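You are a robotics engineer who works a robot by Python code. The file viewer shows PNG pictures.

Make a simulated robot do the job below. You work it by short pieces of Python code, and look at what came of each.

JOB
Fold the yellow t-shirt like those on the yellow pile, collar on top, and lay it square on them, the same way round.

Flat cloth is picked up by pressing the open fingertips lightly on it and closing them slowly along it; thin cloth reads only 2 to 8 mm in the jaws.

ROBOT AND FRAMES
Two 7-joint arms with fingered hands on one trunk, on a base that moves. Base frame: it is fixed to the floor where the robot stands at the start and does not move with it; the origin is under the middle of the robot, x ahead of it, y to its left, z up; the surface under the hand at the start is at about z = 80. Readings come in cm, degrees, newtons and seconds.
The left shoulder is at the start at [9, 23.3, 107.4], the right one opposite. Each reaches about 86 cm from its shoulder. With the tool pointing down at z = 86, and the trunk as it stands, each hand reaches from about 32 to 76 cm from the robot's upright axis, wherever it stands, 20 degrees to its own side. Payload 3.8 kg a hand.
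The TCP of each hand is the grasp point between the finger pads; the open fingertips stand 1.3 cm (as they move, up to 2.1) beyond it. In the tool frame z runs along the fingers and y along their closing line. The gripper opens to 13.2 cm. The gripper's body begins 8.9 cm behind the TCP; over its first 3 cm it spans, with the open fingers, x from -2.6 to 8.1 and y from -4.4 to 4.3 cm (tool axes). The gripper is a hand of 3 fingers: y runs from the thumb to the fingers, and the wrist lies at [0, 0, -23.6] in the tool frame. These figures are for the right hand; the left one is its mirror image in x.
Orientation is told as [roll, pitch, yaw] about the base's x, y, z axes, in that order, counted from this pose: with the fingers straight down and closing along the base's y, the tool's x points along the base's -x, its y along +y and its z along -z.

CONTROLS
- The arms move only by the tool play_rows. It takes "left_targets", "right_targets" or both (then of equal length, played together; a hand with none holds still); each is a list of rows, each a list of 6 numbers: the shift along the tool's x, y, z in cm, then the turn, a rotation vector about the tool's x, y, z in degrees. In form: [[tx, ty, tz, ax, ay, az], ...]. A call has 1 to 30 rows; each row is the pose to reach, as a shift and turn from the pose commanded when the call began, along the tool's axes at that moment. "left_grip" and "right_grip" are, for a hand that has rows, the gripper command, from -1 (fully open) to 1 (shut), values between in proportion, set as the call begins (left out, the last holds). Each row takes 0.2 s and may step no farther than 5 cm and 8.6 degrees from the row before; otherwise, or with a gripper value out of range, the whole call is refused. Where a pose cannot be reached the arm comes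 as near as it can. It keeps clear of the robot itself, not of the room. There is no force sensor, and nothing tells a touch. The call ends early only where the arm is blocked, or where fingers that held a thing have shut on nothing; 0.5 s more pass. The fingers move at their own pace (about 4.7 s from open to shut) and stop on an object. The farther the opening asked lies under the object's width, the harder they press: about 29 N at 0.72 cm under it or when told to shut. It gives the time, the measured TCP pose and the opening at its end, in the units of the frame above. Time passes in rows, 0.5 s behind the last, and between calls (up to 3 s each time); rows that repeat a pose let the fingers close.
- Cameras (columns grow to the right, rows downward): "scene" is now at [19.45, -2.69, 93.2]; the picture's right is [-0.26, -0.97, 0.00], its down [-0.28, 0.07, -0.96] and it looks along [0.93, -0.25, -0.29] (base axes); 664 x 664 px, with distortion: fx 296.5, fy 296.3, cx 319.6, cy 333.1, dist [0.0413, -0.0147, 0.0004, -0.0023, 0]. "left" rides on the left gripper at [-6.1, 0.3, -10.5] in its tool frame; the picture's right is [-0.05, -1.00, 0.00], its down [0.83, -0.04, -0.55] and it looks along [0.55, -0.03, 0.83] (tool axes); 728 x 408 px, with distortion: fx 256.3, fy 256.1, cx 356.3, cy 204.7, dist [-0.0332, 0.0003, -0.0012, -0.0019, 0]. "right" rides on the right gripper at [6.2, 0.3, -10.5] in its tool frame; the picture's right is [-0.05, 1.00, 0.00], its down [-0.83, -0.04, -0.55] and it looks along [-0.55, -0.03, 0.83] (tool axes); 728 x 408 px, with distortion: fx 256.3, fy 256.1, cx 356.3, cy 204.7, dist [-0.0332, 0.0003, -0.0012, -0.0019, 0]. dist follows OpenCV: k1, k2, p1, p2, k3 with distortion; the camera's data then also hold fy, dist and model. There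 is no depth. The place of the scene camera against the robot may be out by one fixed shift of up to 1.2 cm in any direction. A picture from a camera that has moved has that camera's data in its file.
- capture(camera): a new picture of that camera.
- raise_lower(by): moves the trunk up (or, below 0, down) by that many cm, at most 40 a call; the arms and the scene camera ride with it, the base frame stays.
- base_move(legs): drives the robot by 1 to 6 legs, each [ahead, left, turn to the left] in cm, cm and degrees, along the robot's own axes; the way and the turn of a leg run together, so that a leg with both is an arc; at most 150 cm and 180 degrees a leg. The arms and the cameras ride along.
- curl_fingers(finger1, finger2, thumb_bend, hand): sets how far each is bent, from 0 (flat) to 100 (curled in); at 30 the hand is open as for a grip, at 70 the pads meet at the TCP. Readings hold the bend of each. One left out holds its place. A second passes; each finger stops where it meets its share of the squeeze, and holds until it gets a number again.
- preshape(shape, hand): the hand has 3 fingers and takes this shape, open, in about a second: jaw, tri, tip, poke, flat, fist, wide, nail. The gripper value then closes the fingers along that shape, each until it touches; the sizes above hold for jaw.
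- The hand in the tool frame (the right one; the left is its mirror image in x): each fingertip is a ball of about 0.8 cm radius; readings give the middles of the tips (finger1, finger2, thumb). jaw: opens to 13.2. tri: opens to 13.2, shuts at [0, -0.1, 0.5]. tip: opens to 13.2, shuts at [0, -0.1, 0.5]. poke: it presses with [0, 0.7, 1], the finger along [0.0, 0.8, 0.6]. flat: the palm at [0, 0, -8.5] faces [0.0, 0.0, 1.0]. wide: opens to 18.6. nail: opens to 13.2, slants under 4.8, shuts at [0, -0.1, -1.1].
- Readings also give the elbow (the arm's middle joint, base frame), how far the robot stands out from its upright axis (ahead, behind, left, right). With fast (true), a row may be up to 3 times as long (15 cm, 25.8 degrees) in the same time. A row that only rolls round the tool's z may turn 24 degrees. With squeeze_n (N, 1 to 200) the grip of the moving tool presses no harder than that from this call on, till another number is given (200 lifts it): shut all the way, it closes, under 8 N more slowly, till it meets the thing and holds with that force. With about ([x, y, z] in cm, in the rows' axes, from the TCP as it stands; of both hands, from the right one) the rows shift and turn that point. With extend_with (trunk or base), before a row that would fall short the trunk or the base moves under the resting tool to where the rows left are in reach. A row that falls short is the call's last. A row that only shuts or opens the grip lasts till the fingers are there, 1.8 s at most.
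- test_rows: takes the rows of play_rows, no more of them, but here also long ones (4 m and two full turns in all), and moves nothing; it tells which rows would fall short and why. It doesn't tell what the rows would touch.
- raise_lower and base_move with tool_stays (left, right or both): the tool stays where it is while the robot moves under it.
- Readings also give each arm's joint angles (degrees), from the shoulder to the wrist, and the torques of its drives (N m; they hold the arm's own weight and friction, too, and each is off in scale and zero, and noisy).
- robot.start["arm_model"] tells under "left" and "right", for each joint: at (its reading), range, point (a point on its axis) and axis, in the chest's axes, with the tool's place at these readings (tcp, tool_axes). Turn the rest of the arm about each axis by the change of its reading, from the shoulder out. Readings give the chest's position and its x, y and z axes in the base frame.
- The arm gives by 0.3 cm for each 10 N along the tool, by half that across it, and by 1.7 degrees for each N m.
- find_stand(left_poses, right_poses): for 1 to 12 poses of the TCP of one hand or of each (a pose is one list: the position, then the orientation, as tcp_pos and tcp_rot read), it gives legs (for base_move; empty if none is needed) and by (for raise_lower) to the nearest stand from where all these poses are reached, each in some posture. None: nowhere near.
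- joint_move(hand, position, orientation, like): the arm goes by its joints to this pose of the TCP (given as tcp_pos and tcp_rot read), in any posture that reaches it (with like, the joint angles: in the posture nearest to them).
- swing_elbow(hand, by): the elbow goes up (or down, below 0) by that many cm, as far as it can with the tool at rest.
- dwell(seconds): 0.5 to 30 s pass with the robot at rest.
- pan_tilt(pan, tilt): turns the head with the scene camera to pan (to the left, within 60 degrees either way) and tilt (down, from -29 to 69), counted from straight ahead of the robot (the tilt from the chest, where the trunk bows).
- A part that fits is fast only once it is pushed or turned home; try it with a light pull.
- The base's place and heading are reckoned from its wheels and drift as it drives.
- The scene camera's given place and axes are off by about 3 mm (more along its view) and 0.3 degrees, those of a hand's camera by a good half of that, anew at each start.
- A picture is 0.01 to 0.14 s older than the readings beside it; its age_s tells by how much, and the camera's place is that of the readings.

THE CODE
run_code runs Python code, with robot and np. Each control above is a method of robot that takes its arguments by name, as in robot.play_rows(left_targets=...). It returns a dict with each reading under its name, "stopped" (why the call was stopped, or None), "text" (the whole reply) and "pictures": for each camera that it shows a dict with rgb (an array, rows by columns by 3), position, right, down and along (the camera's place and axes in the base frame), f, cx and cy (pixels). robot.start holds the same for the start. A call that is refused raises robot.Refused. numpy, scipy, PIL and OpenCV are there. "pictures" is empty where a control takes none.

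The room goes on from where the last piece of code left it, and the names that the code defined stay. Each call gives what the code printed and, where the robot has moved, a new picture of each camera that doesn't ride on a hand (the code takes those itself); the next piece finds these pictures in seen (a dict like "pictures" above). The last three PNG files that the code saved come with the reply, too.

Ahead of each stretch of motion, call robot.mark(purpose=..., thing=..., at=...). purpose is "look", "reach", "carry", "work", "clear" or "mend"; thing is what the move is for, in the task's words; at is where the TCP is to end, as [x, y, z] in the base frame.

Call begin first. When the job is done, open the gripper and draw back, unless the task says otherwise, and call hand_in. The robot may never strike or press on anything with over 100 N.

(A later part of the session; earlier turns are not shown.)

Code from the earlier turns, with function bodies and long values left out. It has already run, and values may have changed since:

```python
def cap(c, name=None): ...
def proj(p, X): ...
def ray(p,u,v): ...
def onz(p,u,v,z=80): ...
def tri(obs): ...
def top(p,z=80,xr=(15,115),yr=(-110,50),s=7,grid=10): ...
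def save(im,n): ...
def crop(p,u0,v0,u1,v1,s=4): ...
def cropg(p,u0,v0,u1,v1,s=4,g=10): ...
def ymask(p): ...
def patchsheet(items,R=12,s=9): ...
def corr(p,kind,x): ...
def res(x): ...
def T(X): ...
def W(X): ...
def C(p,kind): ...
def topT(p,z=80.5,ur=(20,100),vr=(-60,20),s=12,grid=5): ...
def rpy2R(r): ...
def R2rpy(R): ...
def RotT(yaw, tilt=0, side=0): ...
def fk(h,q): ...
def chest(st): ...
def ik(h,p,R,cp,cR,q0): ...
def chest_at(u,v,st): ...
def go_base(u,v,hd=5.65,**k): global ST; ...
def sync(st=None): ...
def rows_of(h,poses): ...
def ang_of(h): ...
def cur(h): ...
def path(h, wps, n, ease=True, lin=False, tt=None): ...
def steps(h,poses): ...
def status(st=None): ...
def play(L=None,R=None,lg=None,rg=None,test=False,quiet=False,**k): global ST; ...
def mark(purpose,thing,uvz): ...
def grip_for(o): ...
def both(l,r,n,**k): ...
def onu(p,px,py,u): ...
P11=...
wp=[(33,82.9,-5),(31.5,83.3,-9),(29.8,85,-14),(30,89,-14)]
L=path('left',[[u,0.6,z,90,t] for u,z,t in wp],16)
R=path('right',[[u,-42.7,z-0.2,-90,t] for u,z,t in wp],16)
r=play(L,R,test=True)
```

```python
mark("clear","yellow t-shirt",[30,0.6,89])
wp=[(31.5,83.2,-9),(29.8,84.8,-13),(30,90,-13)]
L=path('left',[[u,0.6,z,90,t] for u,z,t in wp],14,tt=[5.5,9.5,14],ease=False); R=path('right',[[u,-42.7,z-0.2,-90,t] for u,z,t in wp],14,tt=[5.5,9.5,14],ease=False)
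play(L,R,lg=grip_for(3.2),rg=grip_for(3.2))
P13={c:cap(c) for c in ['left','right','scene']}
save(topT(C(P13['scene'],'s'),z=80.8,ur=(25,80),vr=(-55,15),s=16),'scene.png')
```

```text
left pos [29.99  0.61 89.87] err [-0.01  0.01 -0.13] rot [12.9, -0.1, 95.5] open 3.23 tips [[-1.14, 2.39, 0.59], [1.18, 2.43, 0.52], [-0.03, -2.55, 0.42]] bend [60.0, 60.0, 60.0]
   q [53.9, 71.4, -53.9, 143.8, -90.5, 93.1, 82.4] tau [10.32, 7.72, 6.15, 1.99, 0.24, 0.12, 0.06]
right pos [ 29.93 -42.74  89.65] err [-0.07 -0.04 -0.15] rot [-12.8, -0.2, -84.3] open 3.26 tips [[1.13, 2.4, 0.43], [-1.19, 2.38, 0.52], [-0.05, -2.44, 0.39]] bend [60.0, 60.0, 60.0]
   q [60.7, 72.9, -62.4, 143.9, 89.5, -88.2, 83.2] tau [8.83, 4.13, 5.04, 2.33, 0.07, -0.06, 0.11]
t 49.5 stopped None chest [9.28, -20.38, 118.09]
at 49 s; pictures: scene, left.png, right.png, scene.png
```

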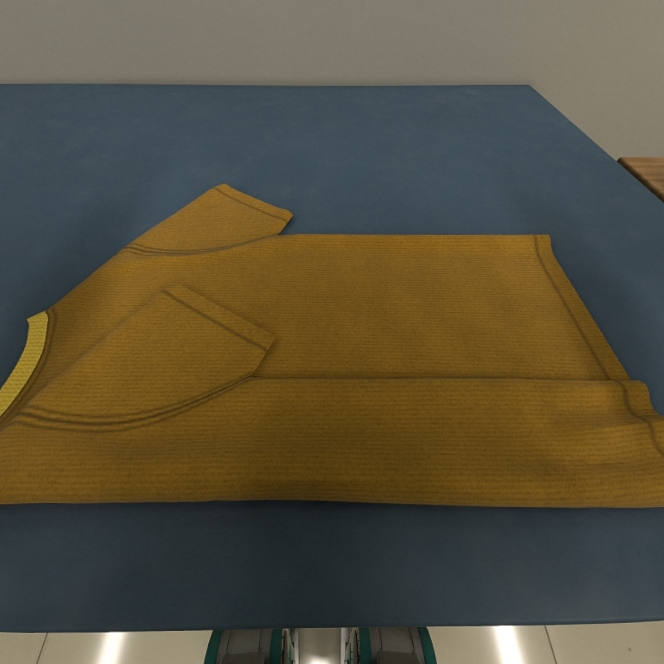

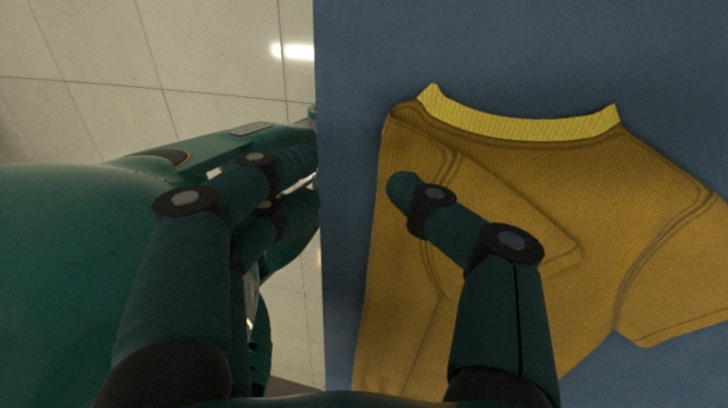

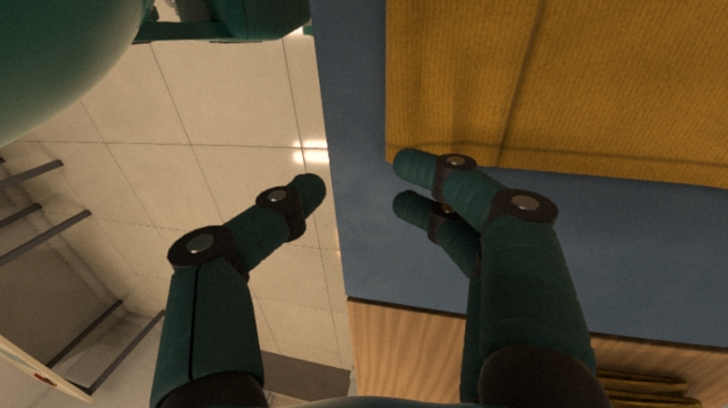

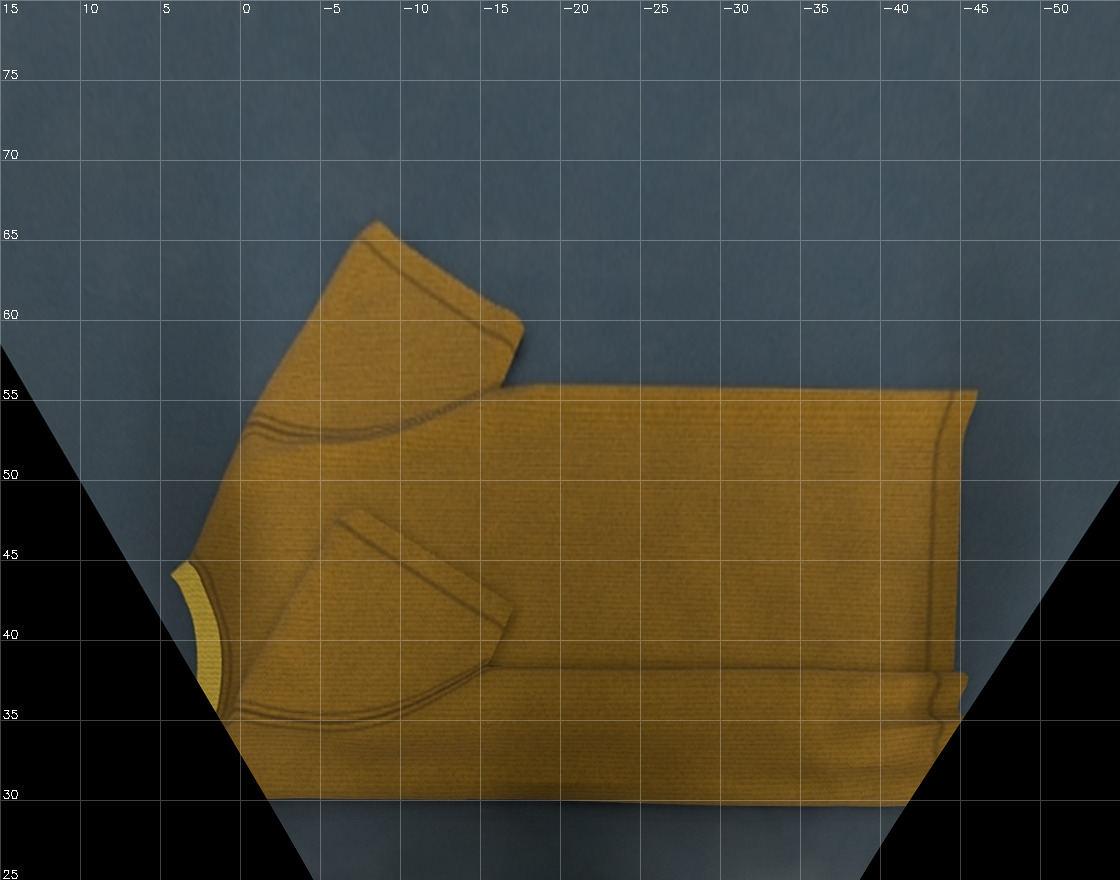

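```python
save(np.hstack([topT(C(P13['left'],'l'),z=80.6,ur=(26,68),vr=(-20,10),s=20),topT(C(P13['right'],'r'),z=80.6,ur=(26,68),vr=(-55,-28),s=20)]),'a.png')
save(crop(P13['scene'],440,215,600,315,7),'b.png')
save(crop(P13['scene'],110,170,330,290,5),'c.png')
```

```text
at 49 s; pictures: a.png, b.png, c.png
```

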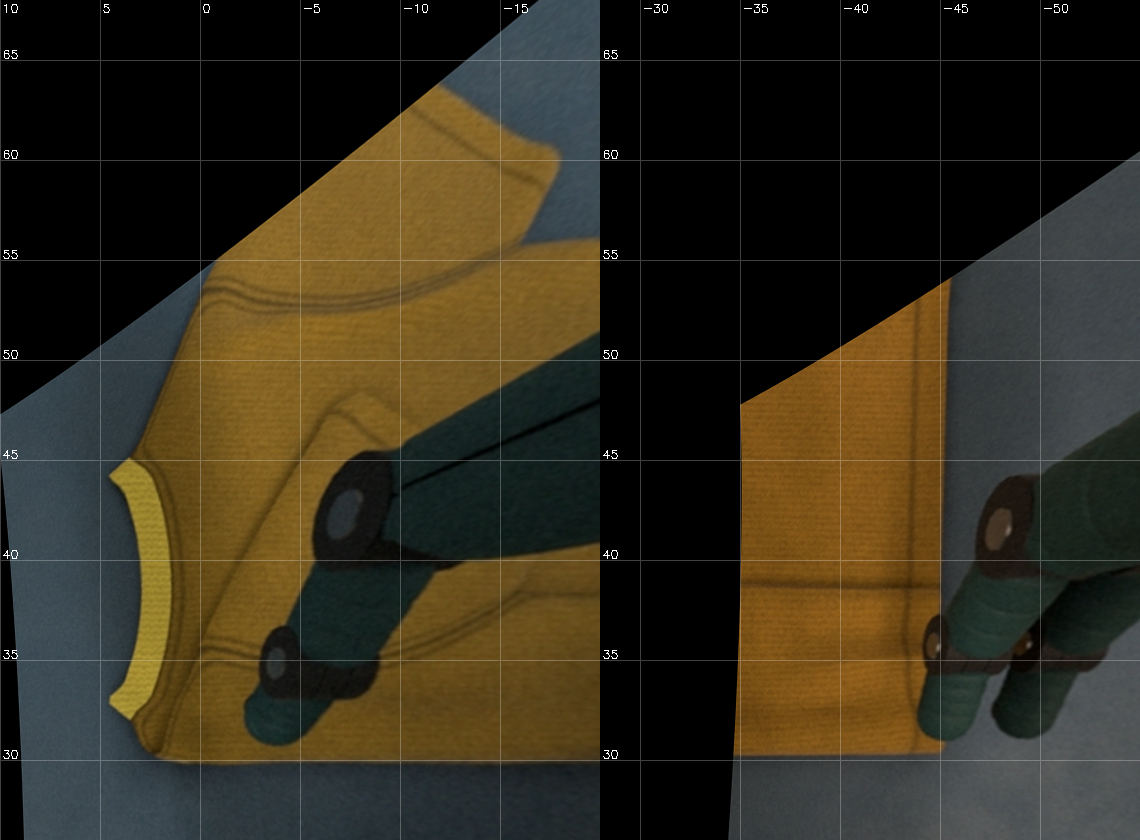

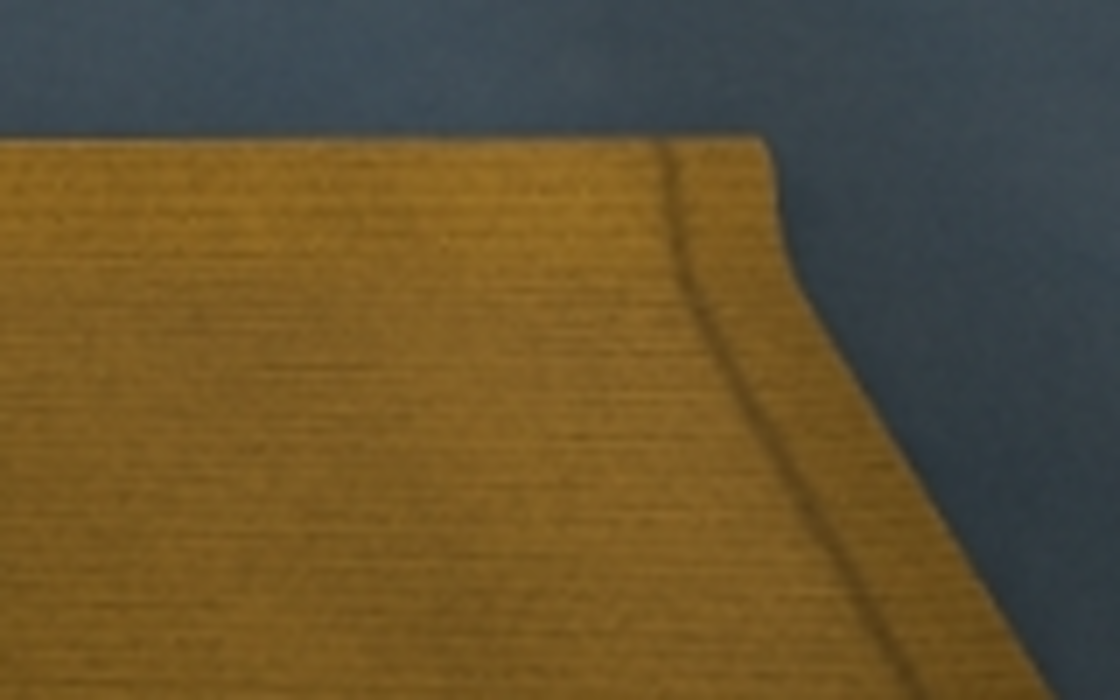

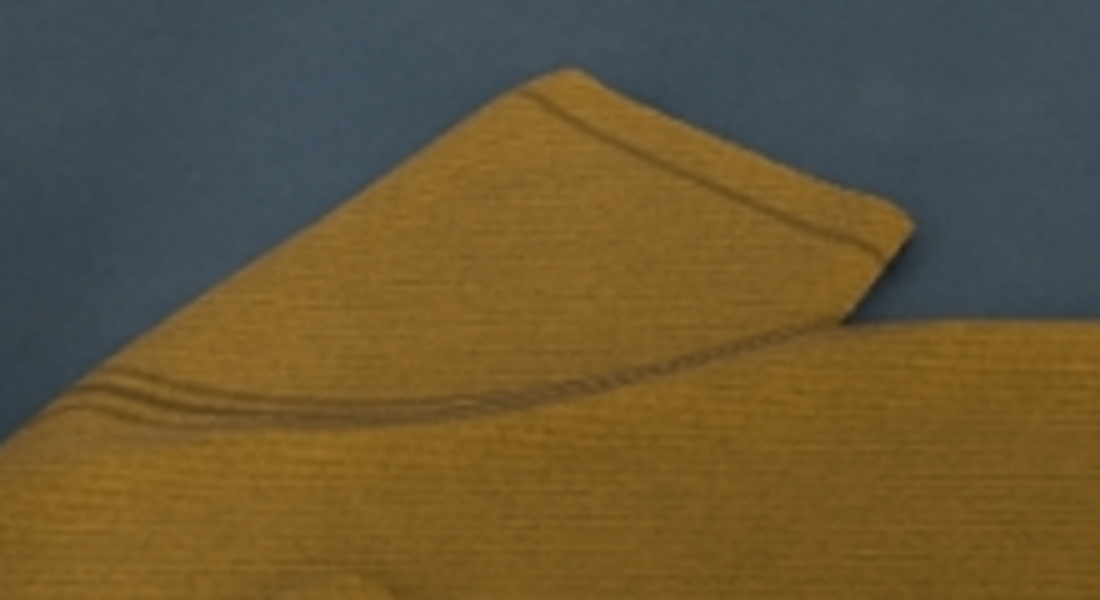

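```python
mark("reach","yellow t-shirt (far sleeve and hem corner)",[62.5,-9,81.7])
L=path('left',[[46,-4,91,90,-5],[62.5,-9,84.5,90,0]],14); R=path('right',[[42,-42.7,90,-90,-5],[55.3,-42.8,84.5,-90,0]],14)
play(L,R,rg=grip_for(2.8))
P14={c:cap(c) for c in ['left','right']}
save(np.hstack([topT(C(P14['left'],'l'),z=80.6,ur=(42,72),vr=(-25,2),s=22),topT(C(P14['right'],'r'),z=80.6,ur=(42,72),vr=(-55,-28),s=22)]),'a.png')
```

```text
left pos [62.46 -8.93 84.45] err [-0.04  0.07 -0.05] rot [0.2, -0.2, 95.5] open 3.23 tips [[-1.14, 2.39, 0.59], [1.18, 2.43, 0.52], [-0.03, -2.55, 0.42]] bend [60.0, 60.0, 60.0]
   q [74.1, 34.9, -62.3, 72.3, -106.6, 88.2, 49.4] tau [17.89, 6.39, 6.91, 1.99, -0.16, -0.1, 0.09]
right pos [ 55.24 -42.76  84.43] err [-0.06  0.04 -0.07] rot [0.1, 0.0, -84.2] open 2.62 tips [[1.12, 2.25, 0.52], [-1.2, 2.2, 0.42], [-0.01, -2.2, 0.41]] bend [61.0, 62.0, 62.0]
   q [66.7, 55.5, -63.9, 97.4, 76.9, -84.4, 54.2] tau [14.48, 5.28, 6.36, 1.89, -0.07, 0.08, 0.14]
t 52.7 stopped None chest [9.28, -20.37, 118.09]
at 53 s; pictures: scene, left.png, right.png, a.png
```

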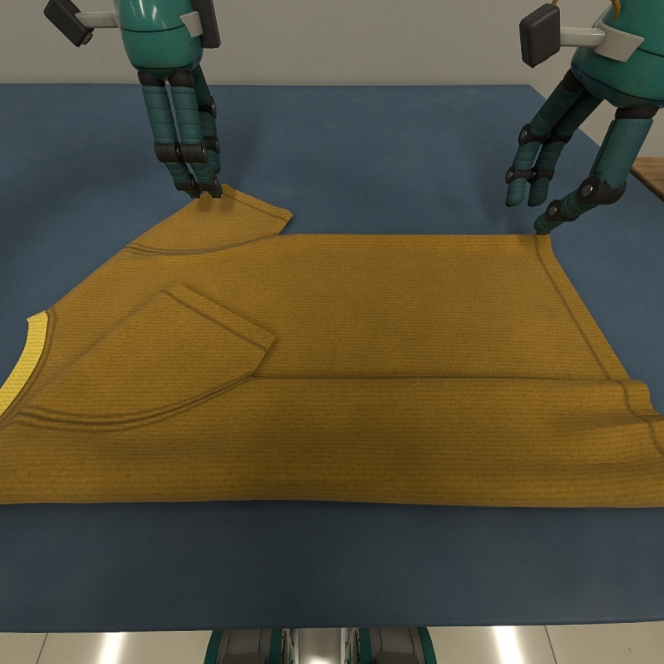

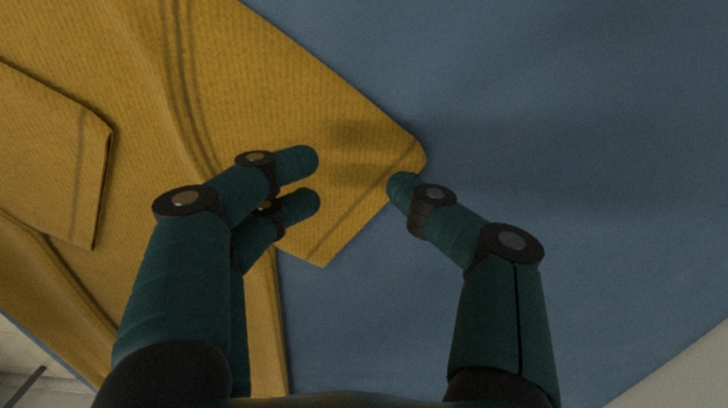

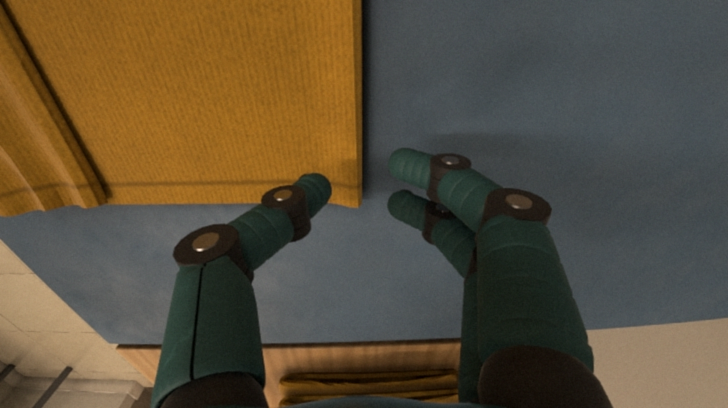

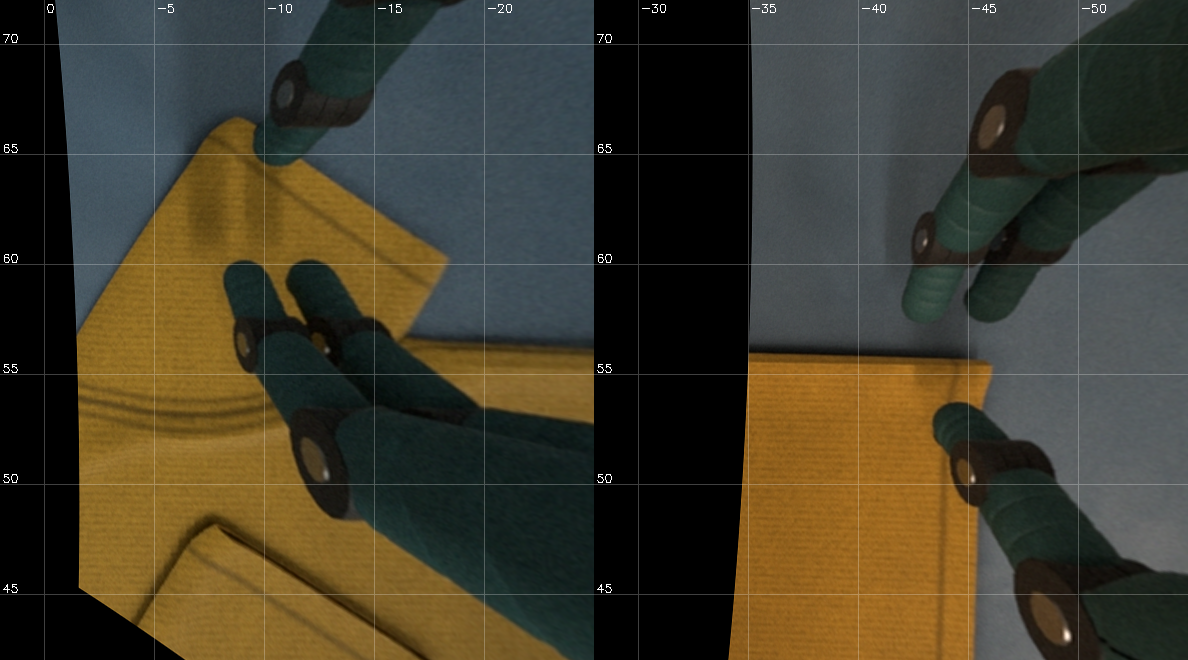

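```python
both([62.6,-8.7,81.7,90,0],[54.7,-43.1,81.3,-90,-3],5)
P15={c:cap(c) for c in ['left','right']}
```

```text
left pos [62.58 -8.68 81.88] err [-0.02  0.02  0.18] rot [0.1, -0.1, 95.4] open 3.23 tips [[-1.29, 2.4, 0.44], [1.18, 2.43, 0.52], [-0.03, -2.55, 0.42]] bend [60.0, 60.0, 60.0]
   q [72.4, 33.8, -63.3, 69.9, -107.9, 85.5, 48.0] tau [15.89, 5.44, 5.29, 1.25, -0.31, -0.12, -0.04]
right pos [ 54.74 -43.04  81.42] err [0.04 0.06 0.12] rot [-2.6, 0.0, -84.1] open 2.65 tips [[1.12, 2.25, 0.52], [-1.2, 2.2, 0.42], [-0.01, -2.2, 0.41]] bend [62.0, 62.0, 62.0]
   q [65.5, 53.8, -66.3, 93.7, 77.3, -82.5, 52.0] tau [13.37, 4.8, 5.55, 1.93, 0.13, -0.05, 0.03]
t 53.8 stopped None chest [9.26, -20.38, 118.08]
at 54 s; pictures: scene, left.png, right.png
```

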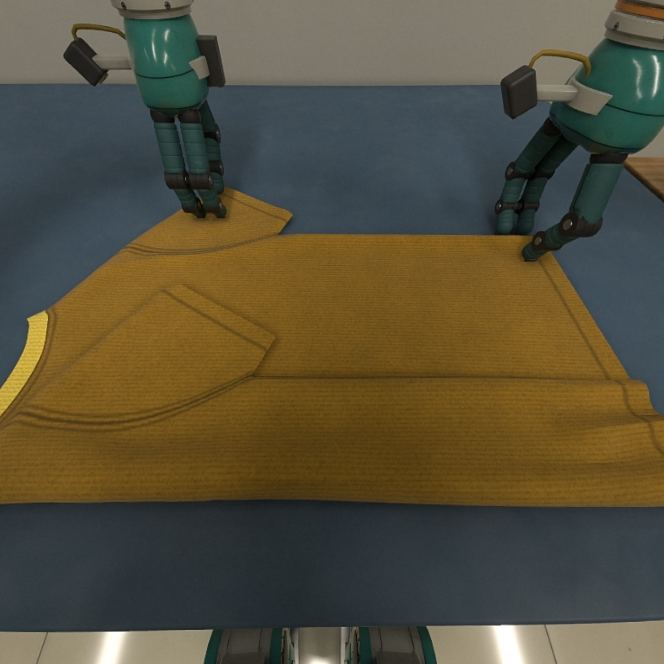

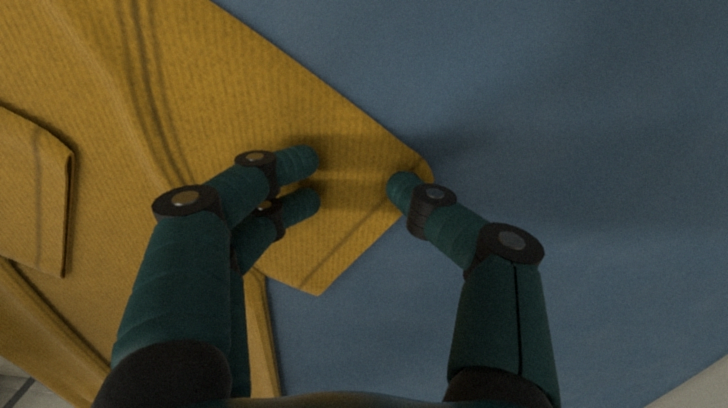

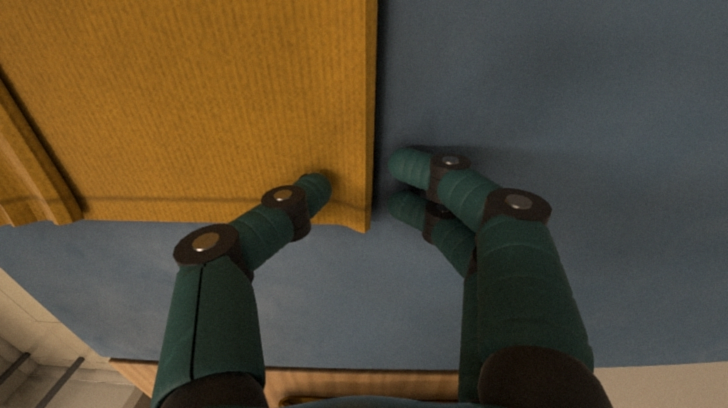

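```python
mark("work","yellow t-shirt (pinch sleeve and hem corner)",[61.1,-8.7,81.6])
L=path('left',[[61.1,-8.7,81.6,90,0],[61.1,-8.7,81.6,90,0]],8,tt=[6,8],ease=False,lin=True)
R=path('right',[[53.6,-43.1,81.2,-90,-3],[53.6,-43.1,81.2,-90,-3]],8,tt=[5,8],ease=False,lin=True)
play(L,R,lg=1,rg=1)
P16={c:cap(c) for c in ['left','right','scene']}
save(topT(C(P16['scene'],'s'),z=80.8,ur=(25,80),vr=(-55,15),s=16),'scene.png')
```

```text
left pos [61.05 -8.69 81.93] err [-0.05  0.01  0.33] rot [0.0, 0.0, 95.5] open 0.0 tips [[-1.23, 0.44, 0.58], [1.14, 0.36, 0.54], [0.01, -0.93, 0.45]] bend [71.0, 71.0, 70.0]
   q [71.2, 35.6, -63.4, 75.0, -108.2, 85.9, 51.0] tau [13.89, 4.85, 4.64, 0.66, -0.29, -0.12, -0.01]
right pos [ 53.49 -43.    81.33] err [-0.11  0.1   0.13] rot [-2.9, 0.1, -84.1] open 0.0 tips [[1.17, 0.27, 0.56], [-1.16, 0.44, 0.49], [0.01, -0.63, 0.32]] bend [72.0, 72.0, 70.0]
   q [64.7, 54.8, -66.2, 96.3, 77.2, -82.6, 53.4] tau [12.12, 4.56, 5.08, 2.0, -0.01, 0.13, -0.04]
t 56.0 stopped None chest [9.18, -20.38, 118.09]
at 56 s; pictures: scene, left.png, right.png, scene.png
```

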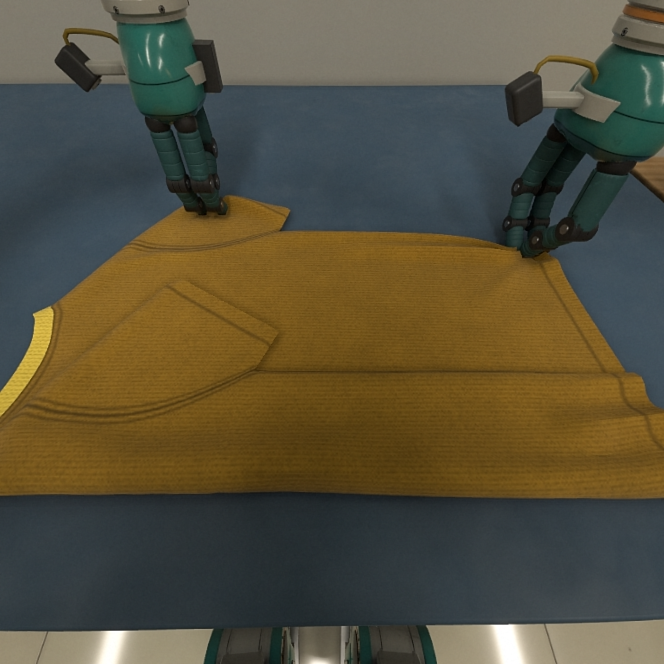

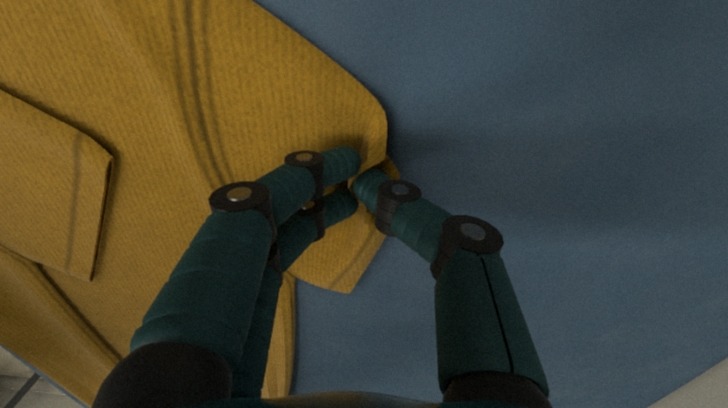

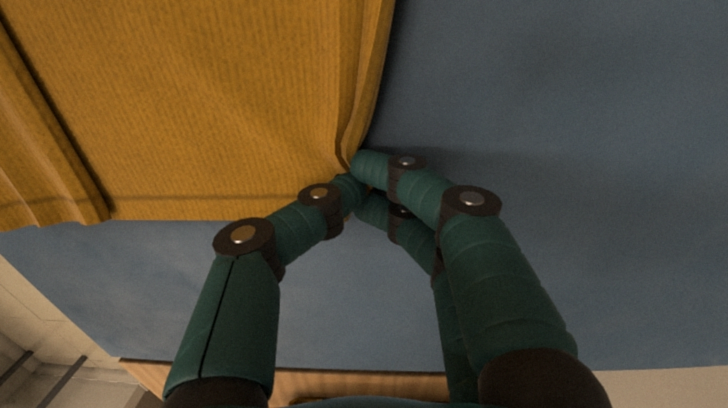

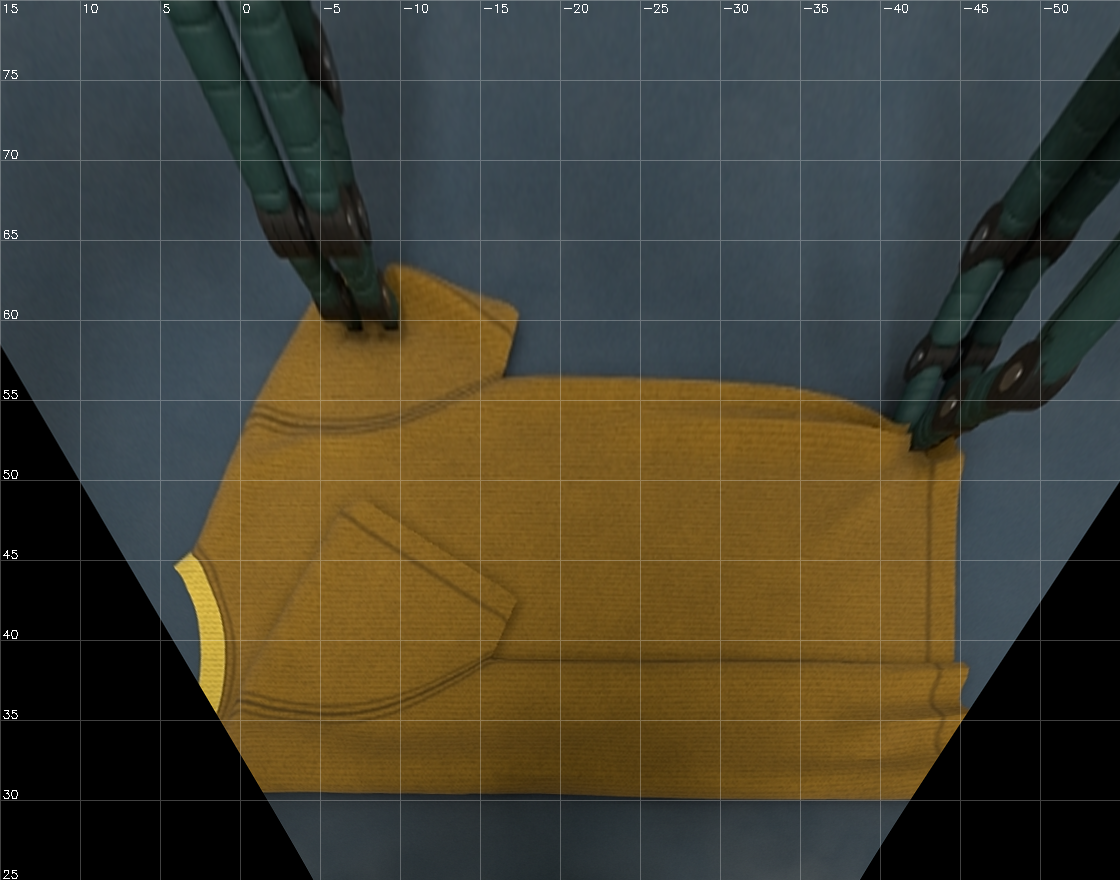

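```python
mark("work","yellow t-shirt (fold the second side over)",[38,-8.7,84])
both([60.3,-8.7,85.5,90,0],[53.0,-43.1,83.5,-90,-3],5)
P17={c:cap(c) for c in ['left','right']}
save(np.hstack([crop(P17['left'],270,90,450,290,3),crop(P17['right'],270,90,450,290,3)]),'a.png')
```

```text
left pos [60.3  -8.62 85.48] err [ 0.    0.08 -0.02] rot [0.1, -0.2, 95.5] open 0.0 tips [[-1.26, 0.36, 0.47], [1.2, 0.28, 0.51], [0.01, -0.82, 0.42]] bend [72.0, 72.0, 70.0]
   q [73.1, 38.4, -61.9, 80.4, -106.0, 89.7, 53.8] tau [18.04, 5.32, 6.85, 1.57, -0.11, 0.04, 0.0]
right pos [ 53.03 -43.07  83.46] err [ 0.03  0.03 -0.04] rot [-2.9, 0.0, -84.2] open 0.0 tips [[1.17, 0.27, 0.56], [-1.15, 0.3, 0.48], [0.0, -0.49, 0.29]] bend [72.0, 72.0, 70.0]
   q [65.7, 56.7, -64.9, 99.5, 78.7, -84.6, 55.0] tau [14.78, 4.17, 6.62, 0.92, -0.04, -0.02, 0.0]
t 58.1 stopped None chest [9.29, -20.37, 118.1]
at 58 s; pictures: scene, left.png, right.png, a.png
```

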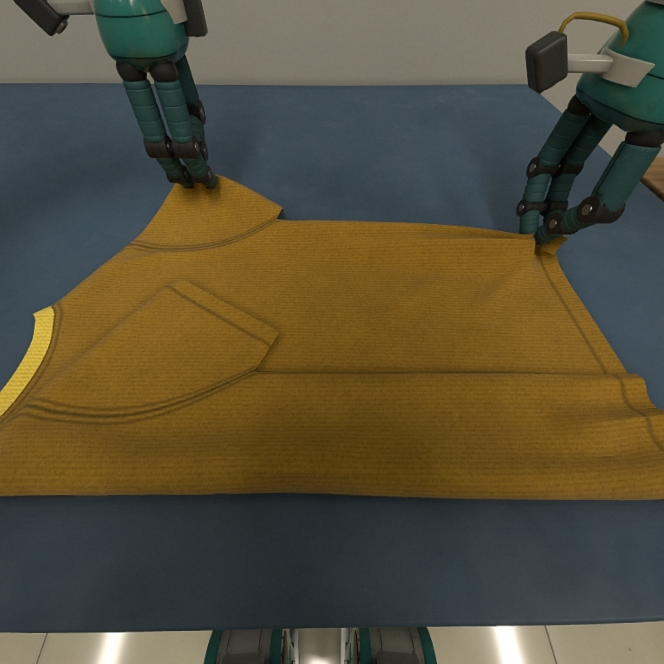

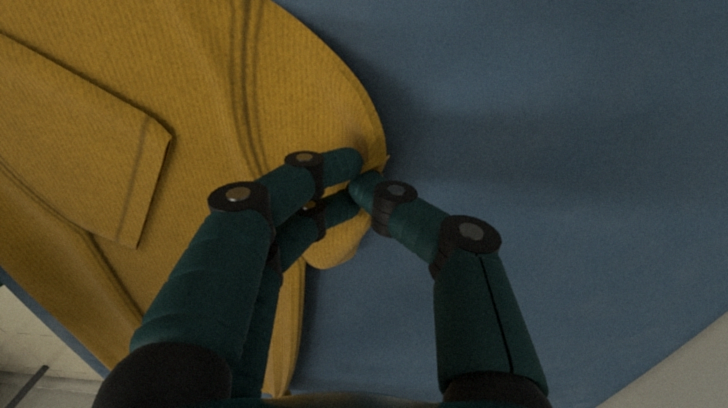

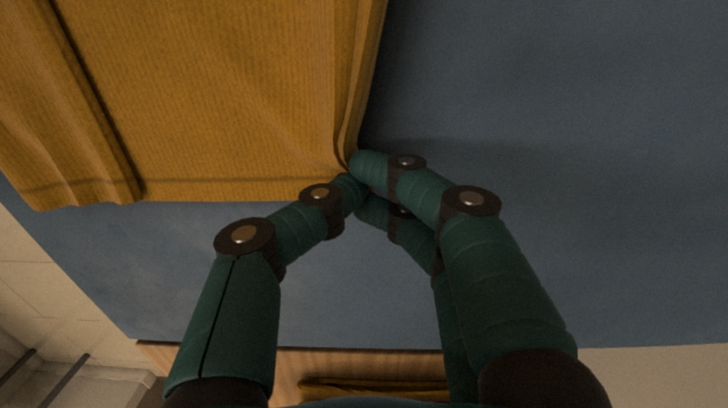

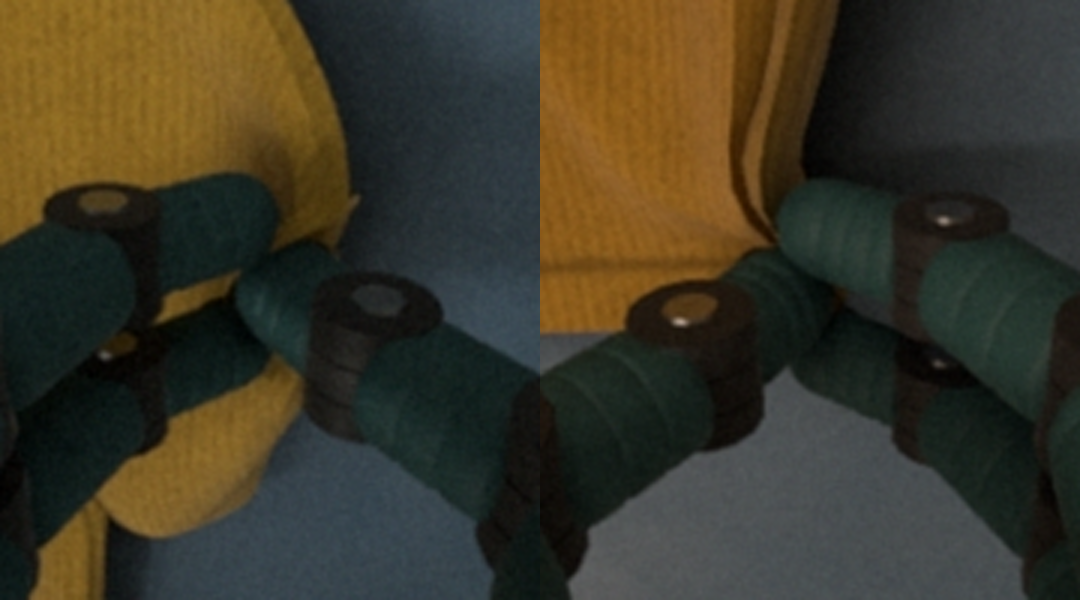

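```python
L=path('left',[[56.5,-8.7,89,90,0],[49.5,-8.7,91,90,0],[42.5,-8.7,88.3,90,0],[39.0,-8.7,84,90,0]],20,tt=[0.7,1.7,2.7,3.5])
R=path('right',[[51.8,-43.1,84.4,-90,0],[49.8,-43.1,84.9,-90,3],[47.6,-43.1,84.3,-90,6],[46.4,-43.1,83.0,-90,10]],20,tt=[0.7,1.7,2.7,3.5])
r=play(L,R,test=True)
if 'every row is in reach' in r['text']:
    play(L,R)
    P18={c:cap(c) for c in ['left','right','scene']}
    save(topT(C(P18['scene'],'s'),z=81.0,ur=(25,60),vr=(-55,15),s=16),'scene.png')
```

```text
[(np.float64(1.741421361099968), np.float64(1.2691315590780244e-14)), (np.float64(0.5264427331255513), np.float64(1.018543180027979))]
every row is in reach
left fingertips at the last pose, as now bent (base frame): [[39.2, -3.6, 83.5], [39.5, -6.0, 83.5], [40.2, -4.7, 83.6]]
right fingertips at the last pose, as now bent (base frame): [[50.7, -37.1, 82.4], [50.9, -39.5, 82.5], [50.0, -38.4, 82.5]]
left pos [39.   -8.65 83.95] err [-0.    0.05 -0.05] rot [0.3, -0.1, 95.5] open 0.0 tips [[-1.26, 0.36, 0.47], [1.18, 0.23, 0.52], [0.0, -0.6, 0.38]] bend [72.0, 72.0, 70.0]
   q [59.6, 49.3, -64.7, 128.9, -112.9, 94.1, 87.5] tau [13.09, 5.78, 6.6, 2.72, -0.03, 0.08, 0.03]
right pos [ 46.4  -43.13  82.87] err [-0.   -0.03 -0.13] rot [9.8, 0.0, -84.0] open 0.0 tips [[1.17, 0.27, 0.56], [-1.15, 0.3, 0.48], [-0.06, -0.58, 0.4]] bend [72.0, 72.0, 70.0]
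   q [57.0, 65.8, -65.4, 125.4, 60.5, -79.2, 72.7] tau [11.72, 4.14, 5.84, 2.38, -0.12, 0.08, -0.01]
t 66.2 stopped None chest [9.29, -20.37, 118.1]
at 67 s; pictures: scene, left.png, right.png, scene.png
```

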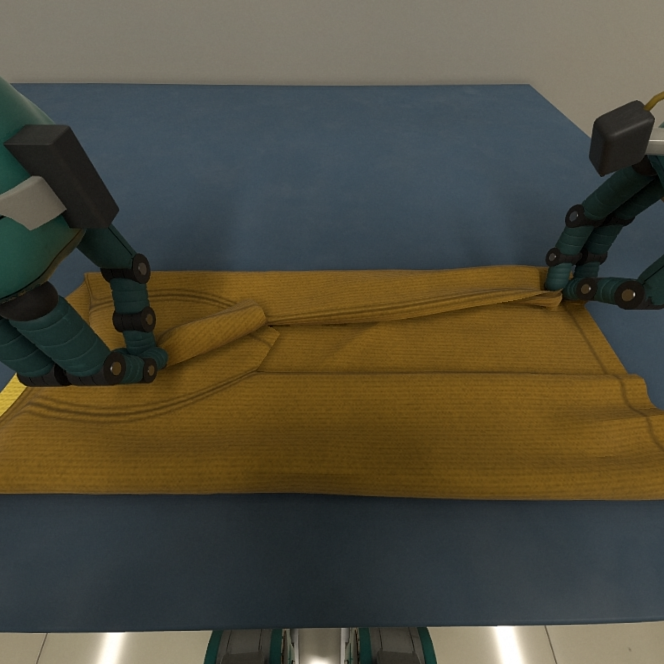

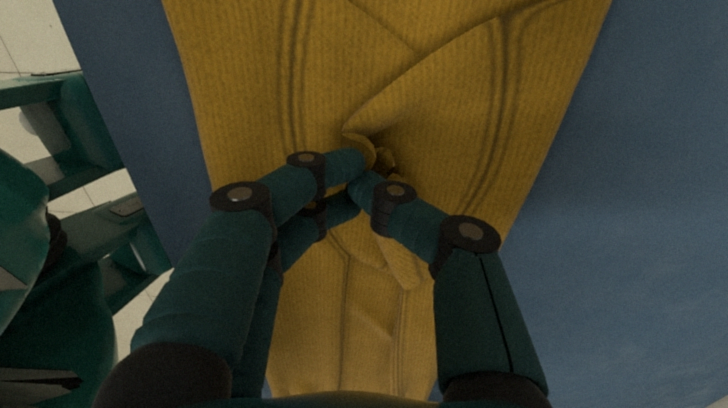

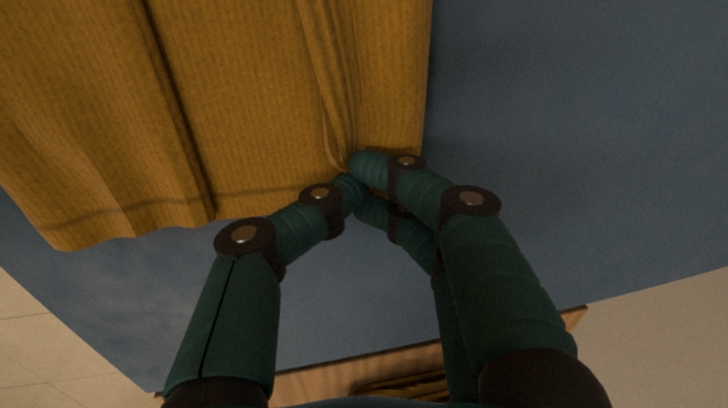

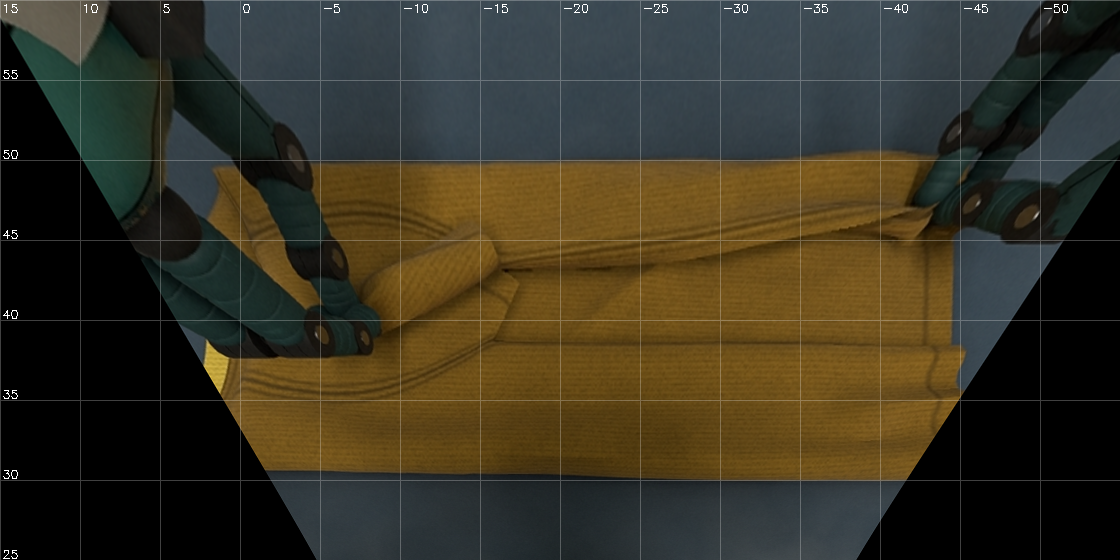

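```python
both([38.0,-8.7,83.6,90,0],[44.4,-43.1,82.8,-90,14],4,quiet=True)
P19={c:cap(c) for c in ['scene']}
mark("clear","yellow t-shirt",[33,-8.7,89])
L=path('left',[[36.5,-8.7,83.7,90,-2],[33.5,-8.5,84.6,90,-8],[33,-8,90,90,-8]],15,tt=[5.5,10.5,15],ease=False)
R=path('right',[[42.9,-43.1,83.0,-90,12],[40,-43.1,84,-90,8],[39,-43.1,89,-90,5]],15,tt=[5.5,10.5,15],ease=False)
r=play(L,R,test=True)
if 'every row is in reach' in r['text']:
    play(L,R,lg=grip_for(3.6),rg=grip_for(3.6))
    P20={c:cap(c) for c in ['left','right','scene']}
    save(np.vstack([topT(C(P19['scene'],'s'),z=81.0,ur=(25,55),vr=(-55,15),s=16),topT(C(P20['scene'],'s'),z=81.0,ur=(25,55),vr=(-55,15),s=16)]),'scene.png')
```

```text
[(np.float64(1.6511481198245719), np.float64(1.6420789277736414)), (np.float64(1.5084416843762167), np.float64(0.9001992448224571))]
every row is in reach
left fingertips at the last pose, as now bent (base frame): [[33.2, -3.5, 89.5], [33.5, -5.9, 89.5], [34.1, -4.6, 89.5]]
right fingertips at the last pose, as now bent (base frame): [[43.3, -37.9, 88.3], [43.5, -40.3, 88.4], [42.6, -39.2, 88.6]]
left pos [32.93 -7.99 90.01] err [-0.07  0.01  0.01] rot [8.1, -0.2, 95.5] open 3.57 tips [[-1.22, 2.62, 0.53], [1.26, 2.57, 0.44], [-0.09, -2.68, 0.32]] bend [59.0, 59.0, 59.0]
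   q [62.5, 51.4, -58.1, 138.1, -96.3, 99.9, 95.8] tau [12.22, 5.58, 5.83, 1.45, 0.1, 0.08, 0.0]
right pos [ 38.99 -43.16  88.85] err [-0.01 -0.06 -0.15] rot [5.2, 0.1, -84.1] open 3.67 tips [[1.22, 2.55, 0.46], [-1.22, 2.61, 0.46], [0.0, -2.71, 0.42]] bend [59.0, 59.0, 59.0]
   q [60.0, 73.1, -61.2, 140.6, 72.0, -85.2, 80.3] tau [10.14, 4.9, 5.34, 1.95, -0.04, -0.08, 0.1]
t 72.1 stopped None chest [9.31, -20.37, 118.09]
at 72 s; pictures: scene, left.png, right.png, scene.png
```

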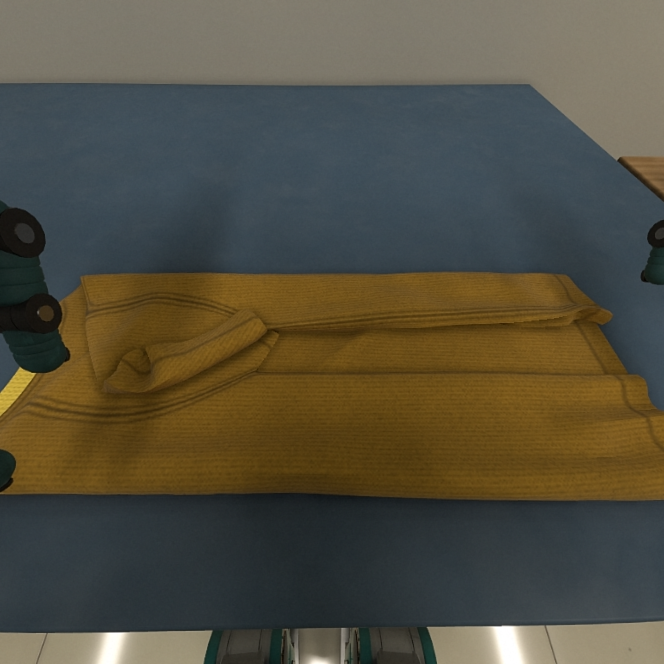

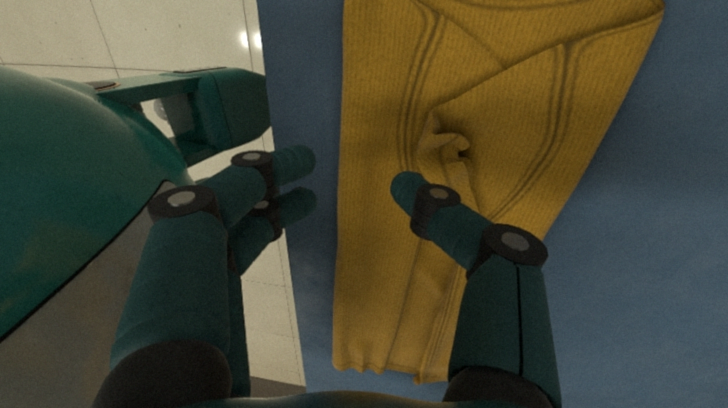

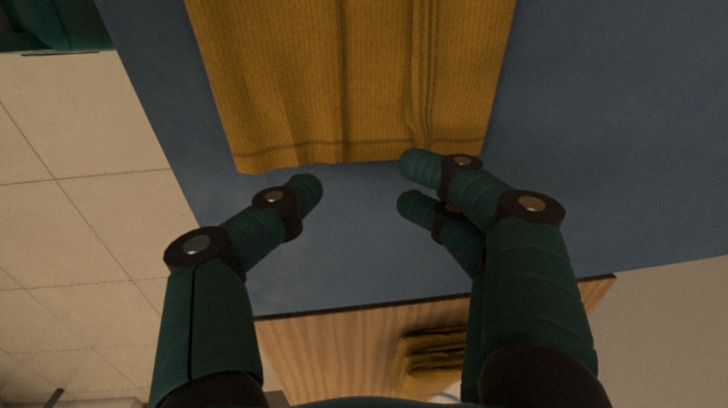

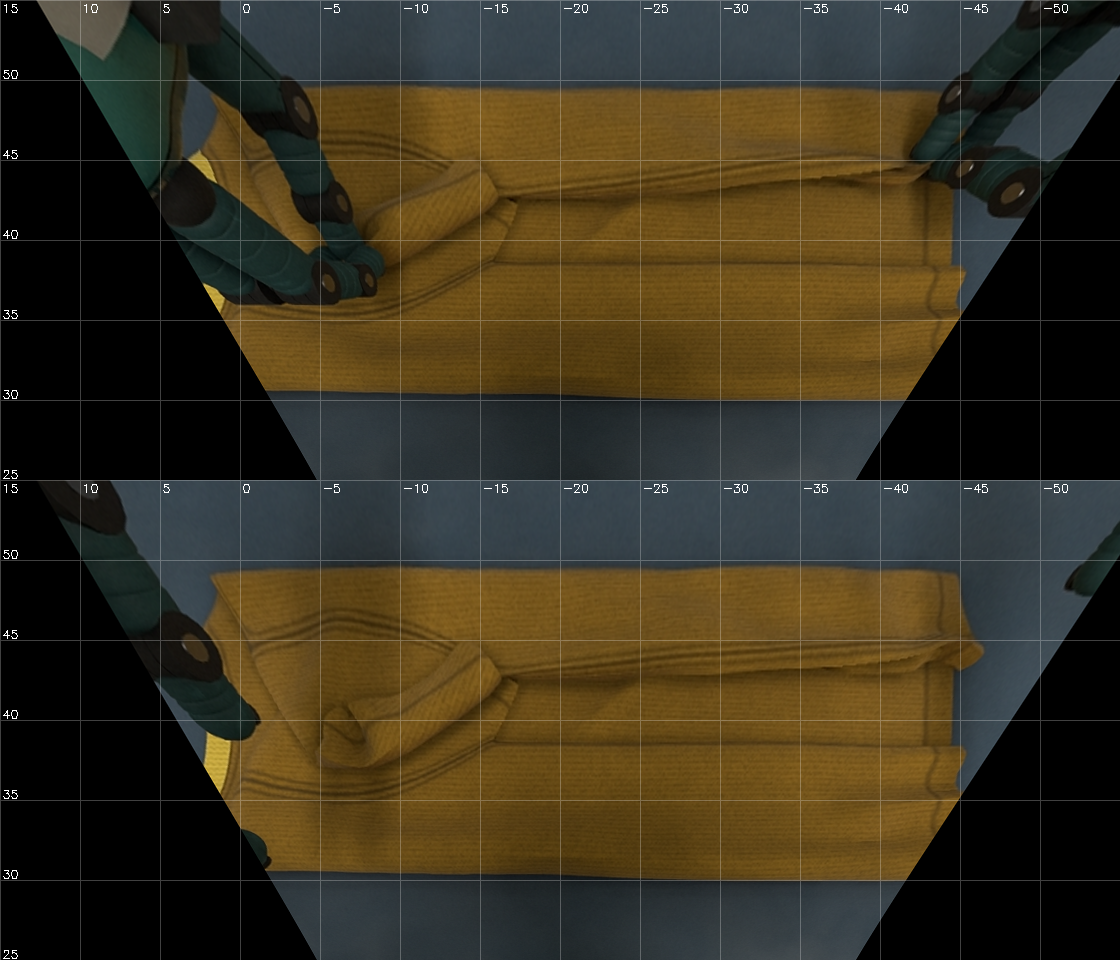

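```python
save(crop(P20['scene'],70,265,310,425,5),'a.png')
save(crop(P20['left'],380,20,600,240,5),'b.png')
save(crop(P20['scene'],464,260,664,460,5),'c.png')
```

```text
at 72 s; pictures: a.png, b.png, c.png
```

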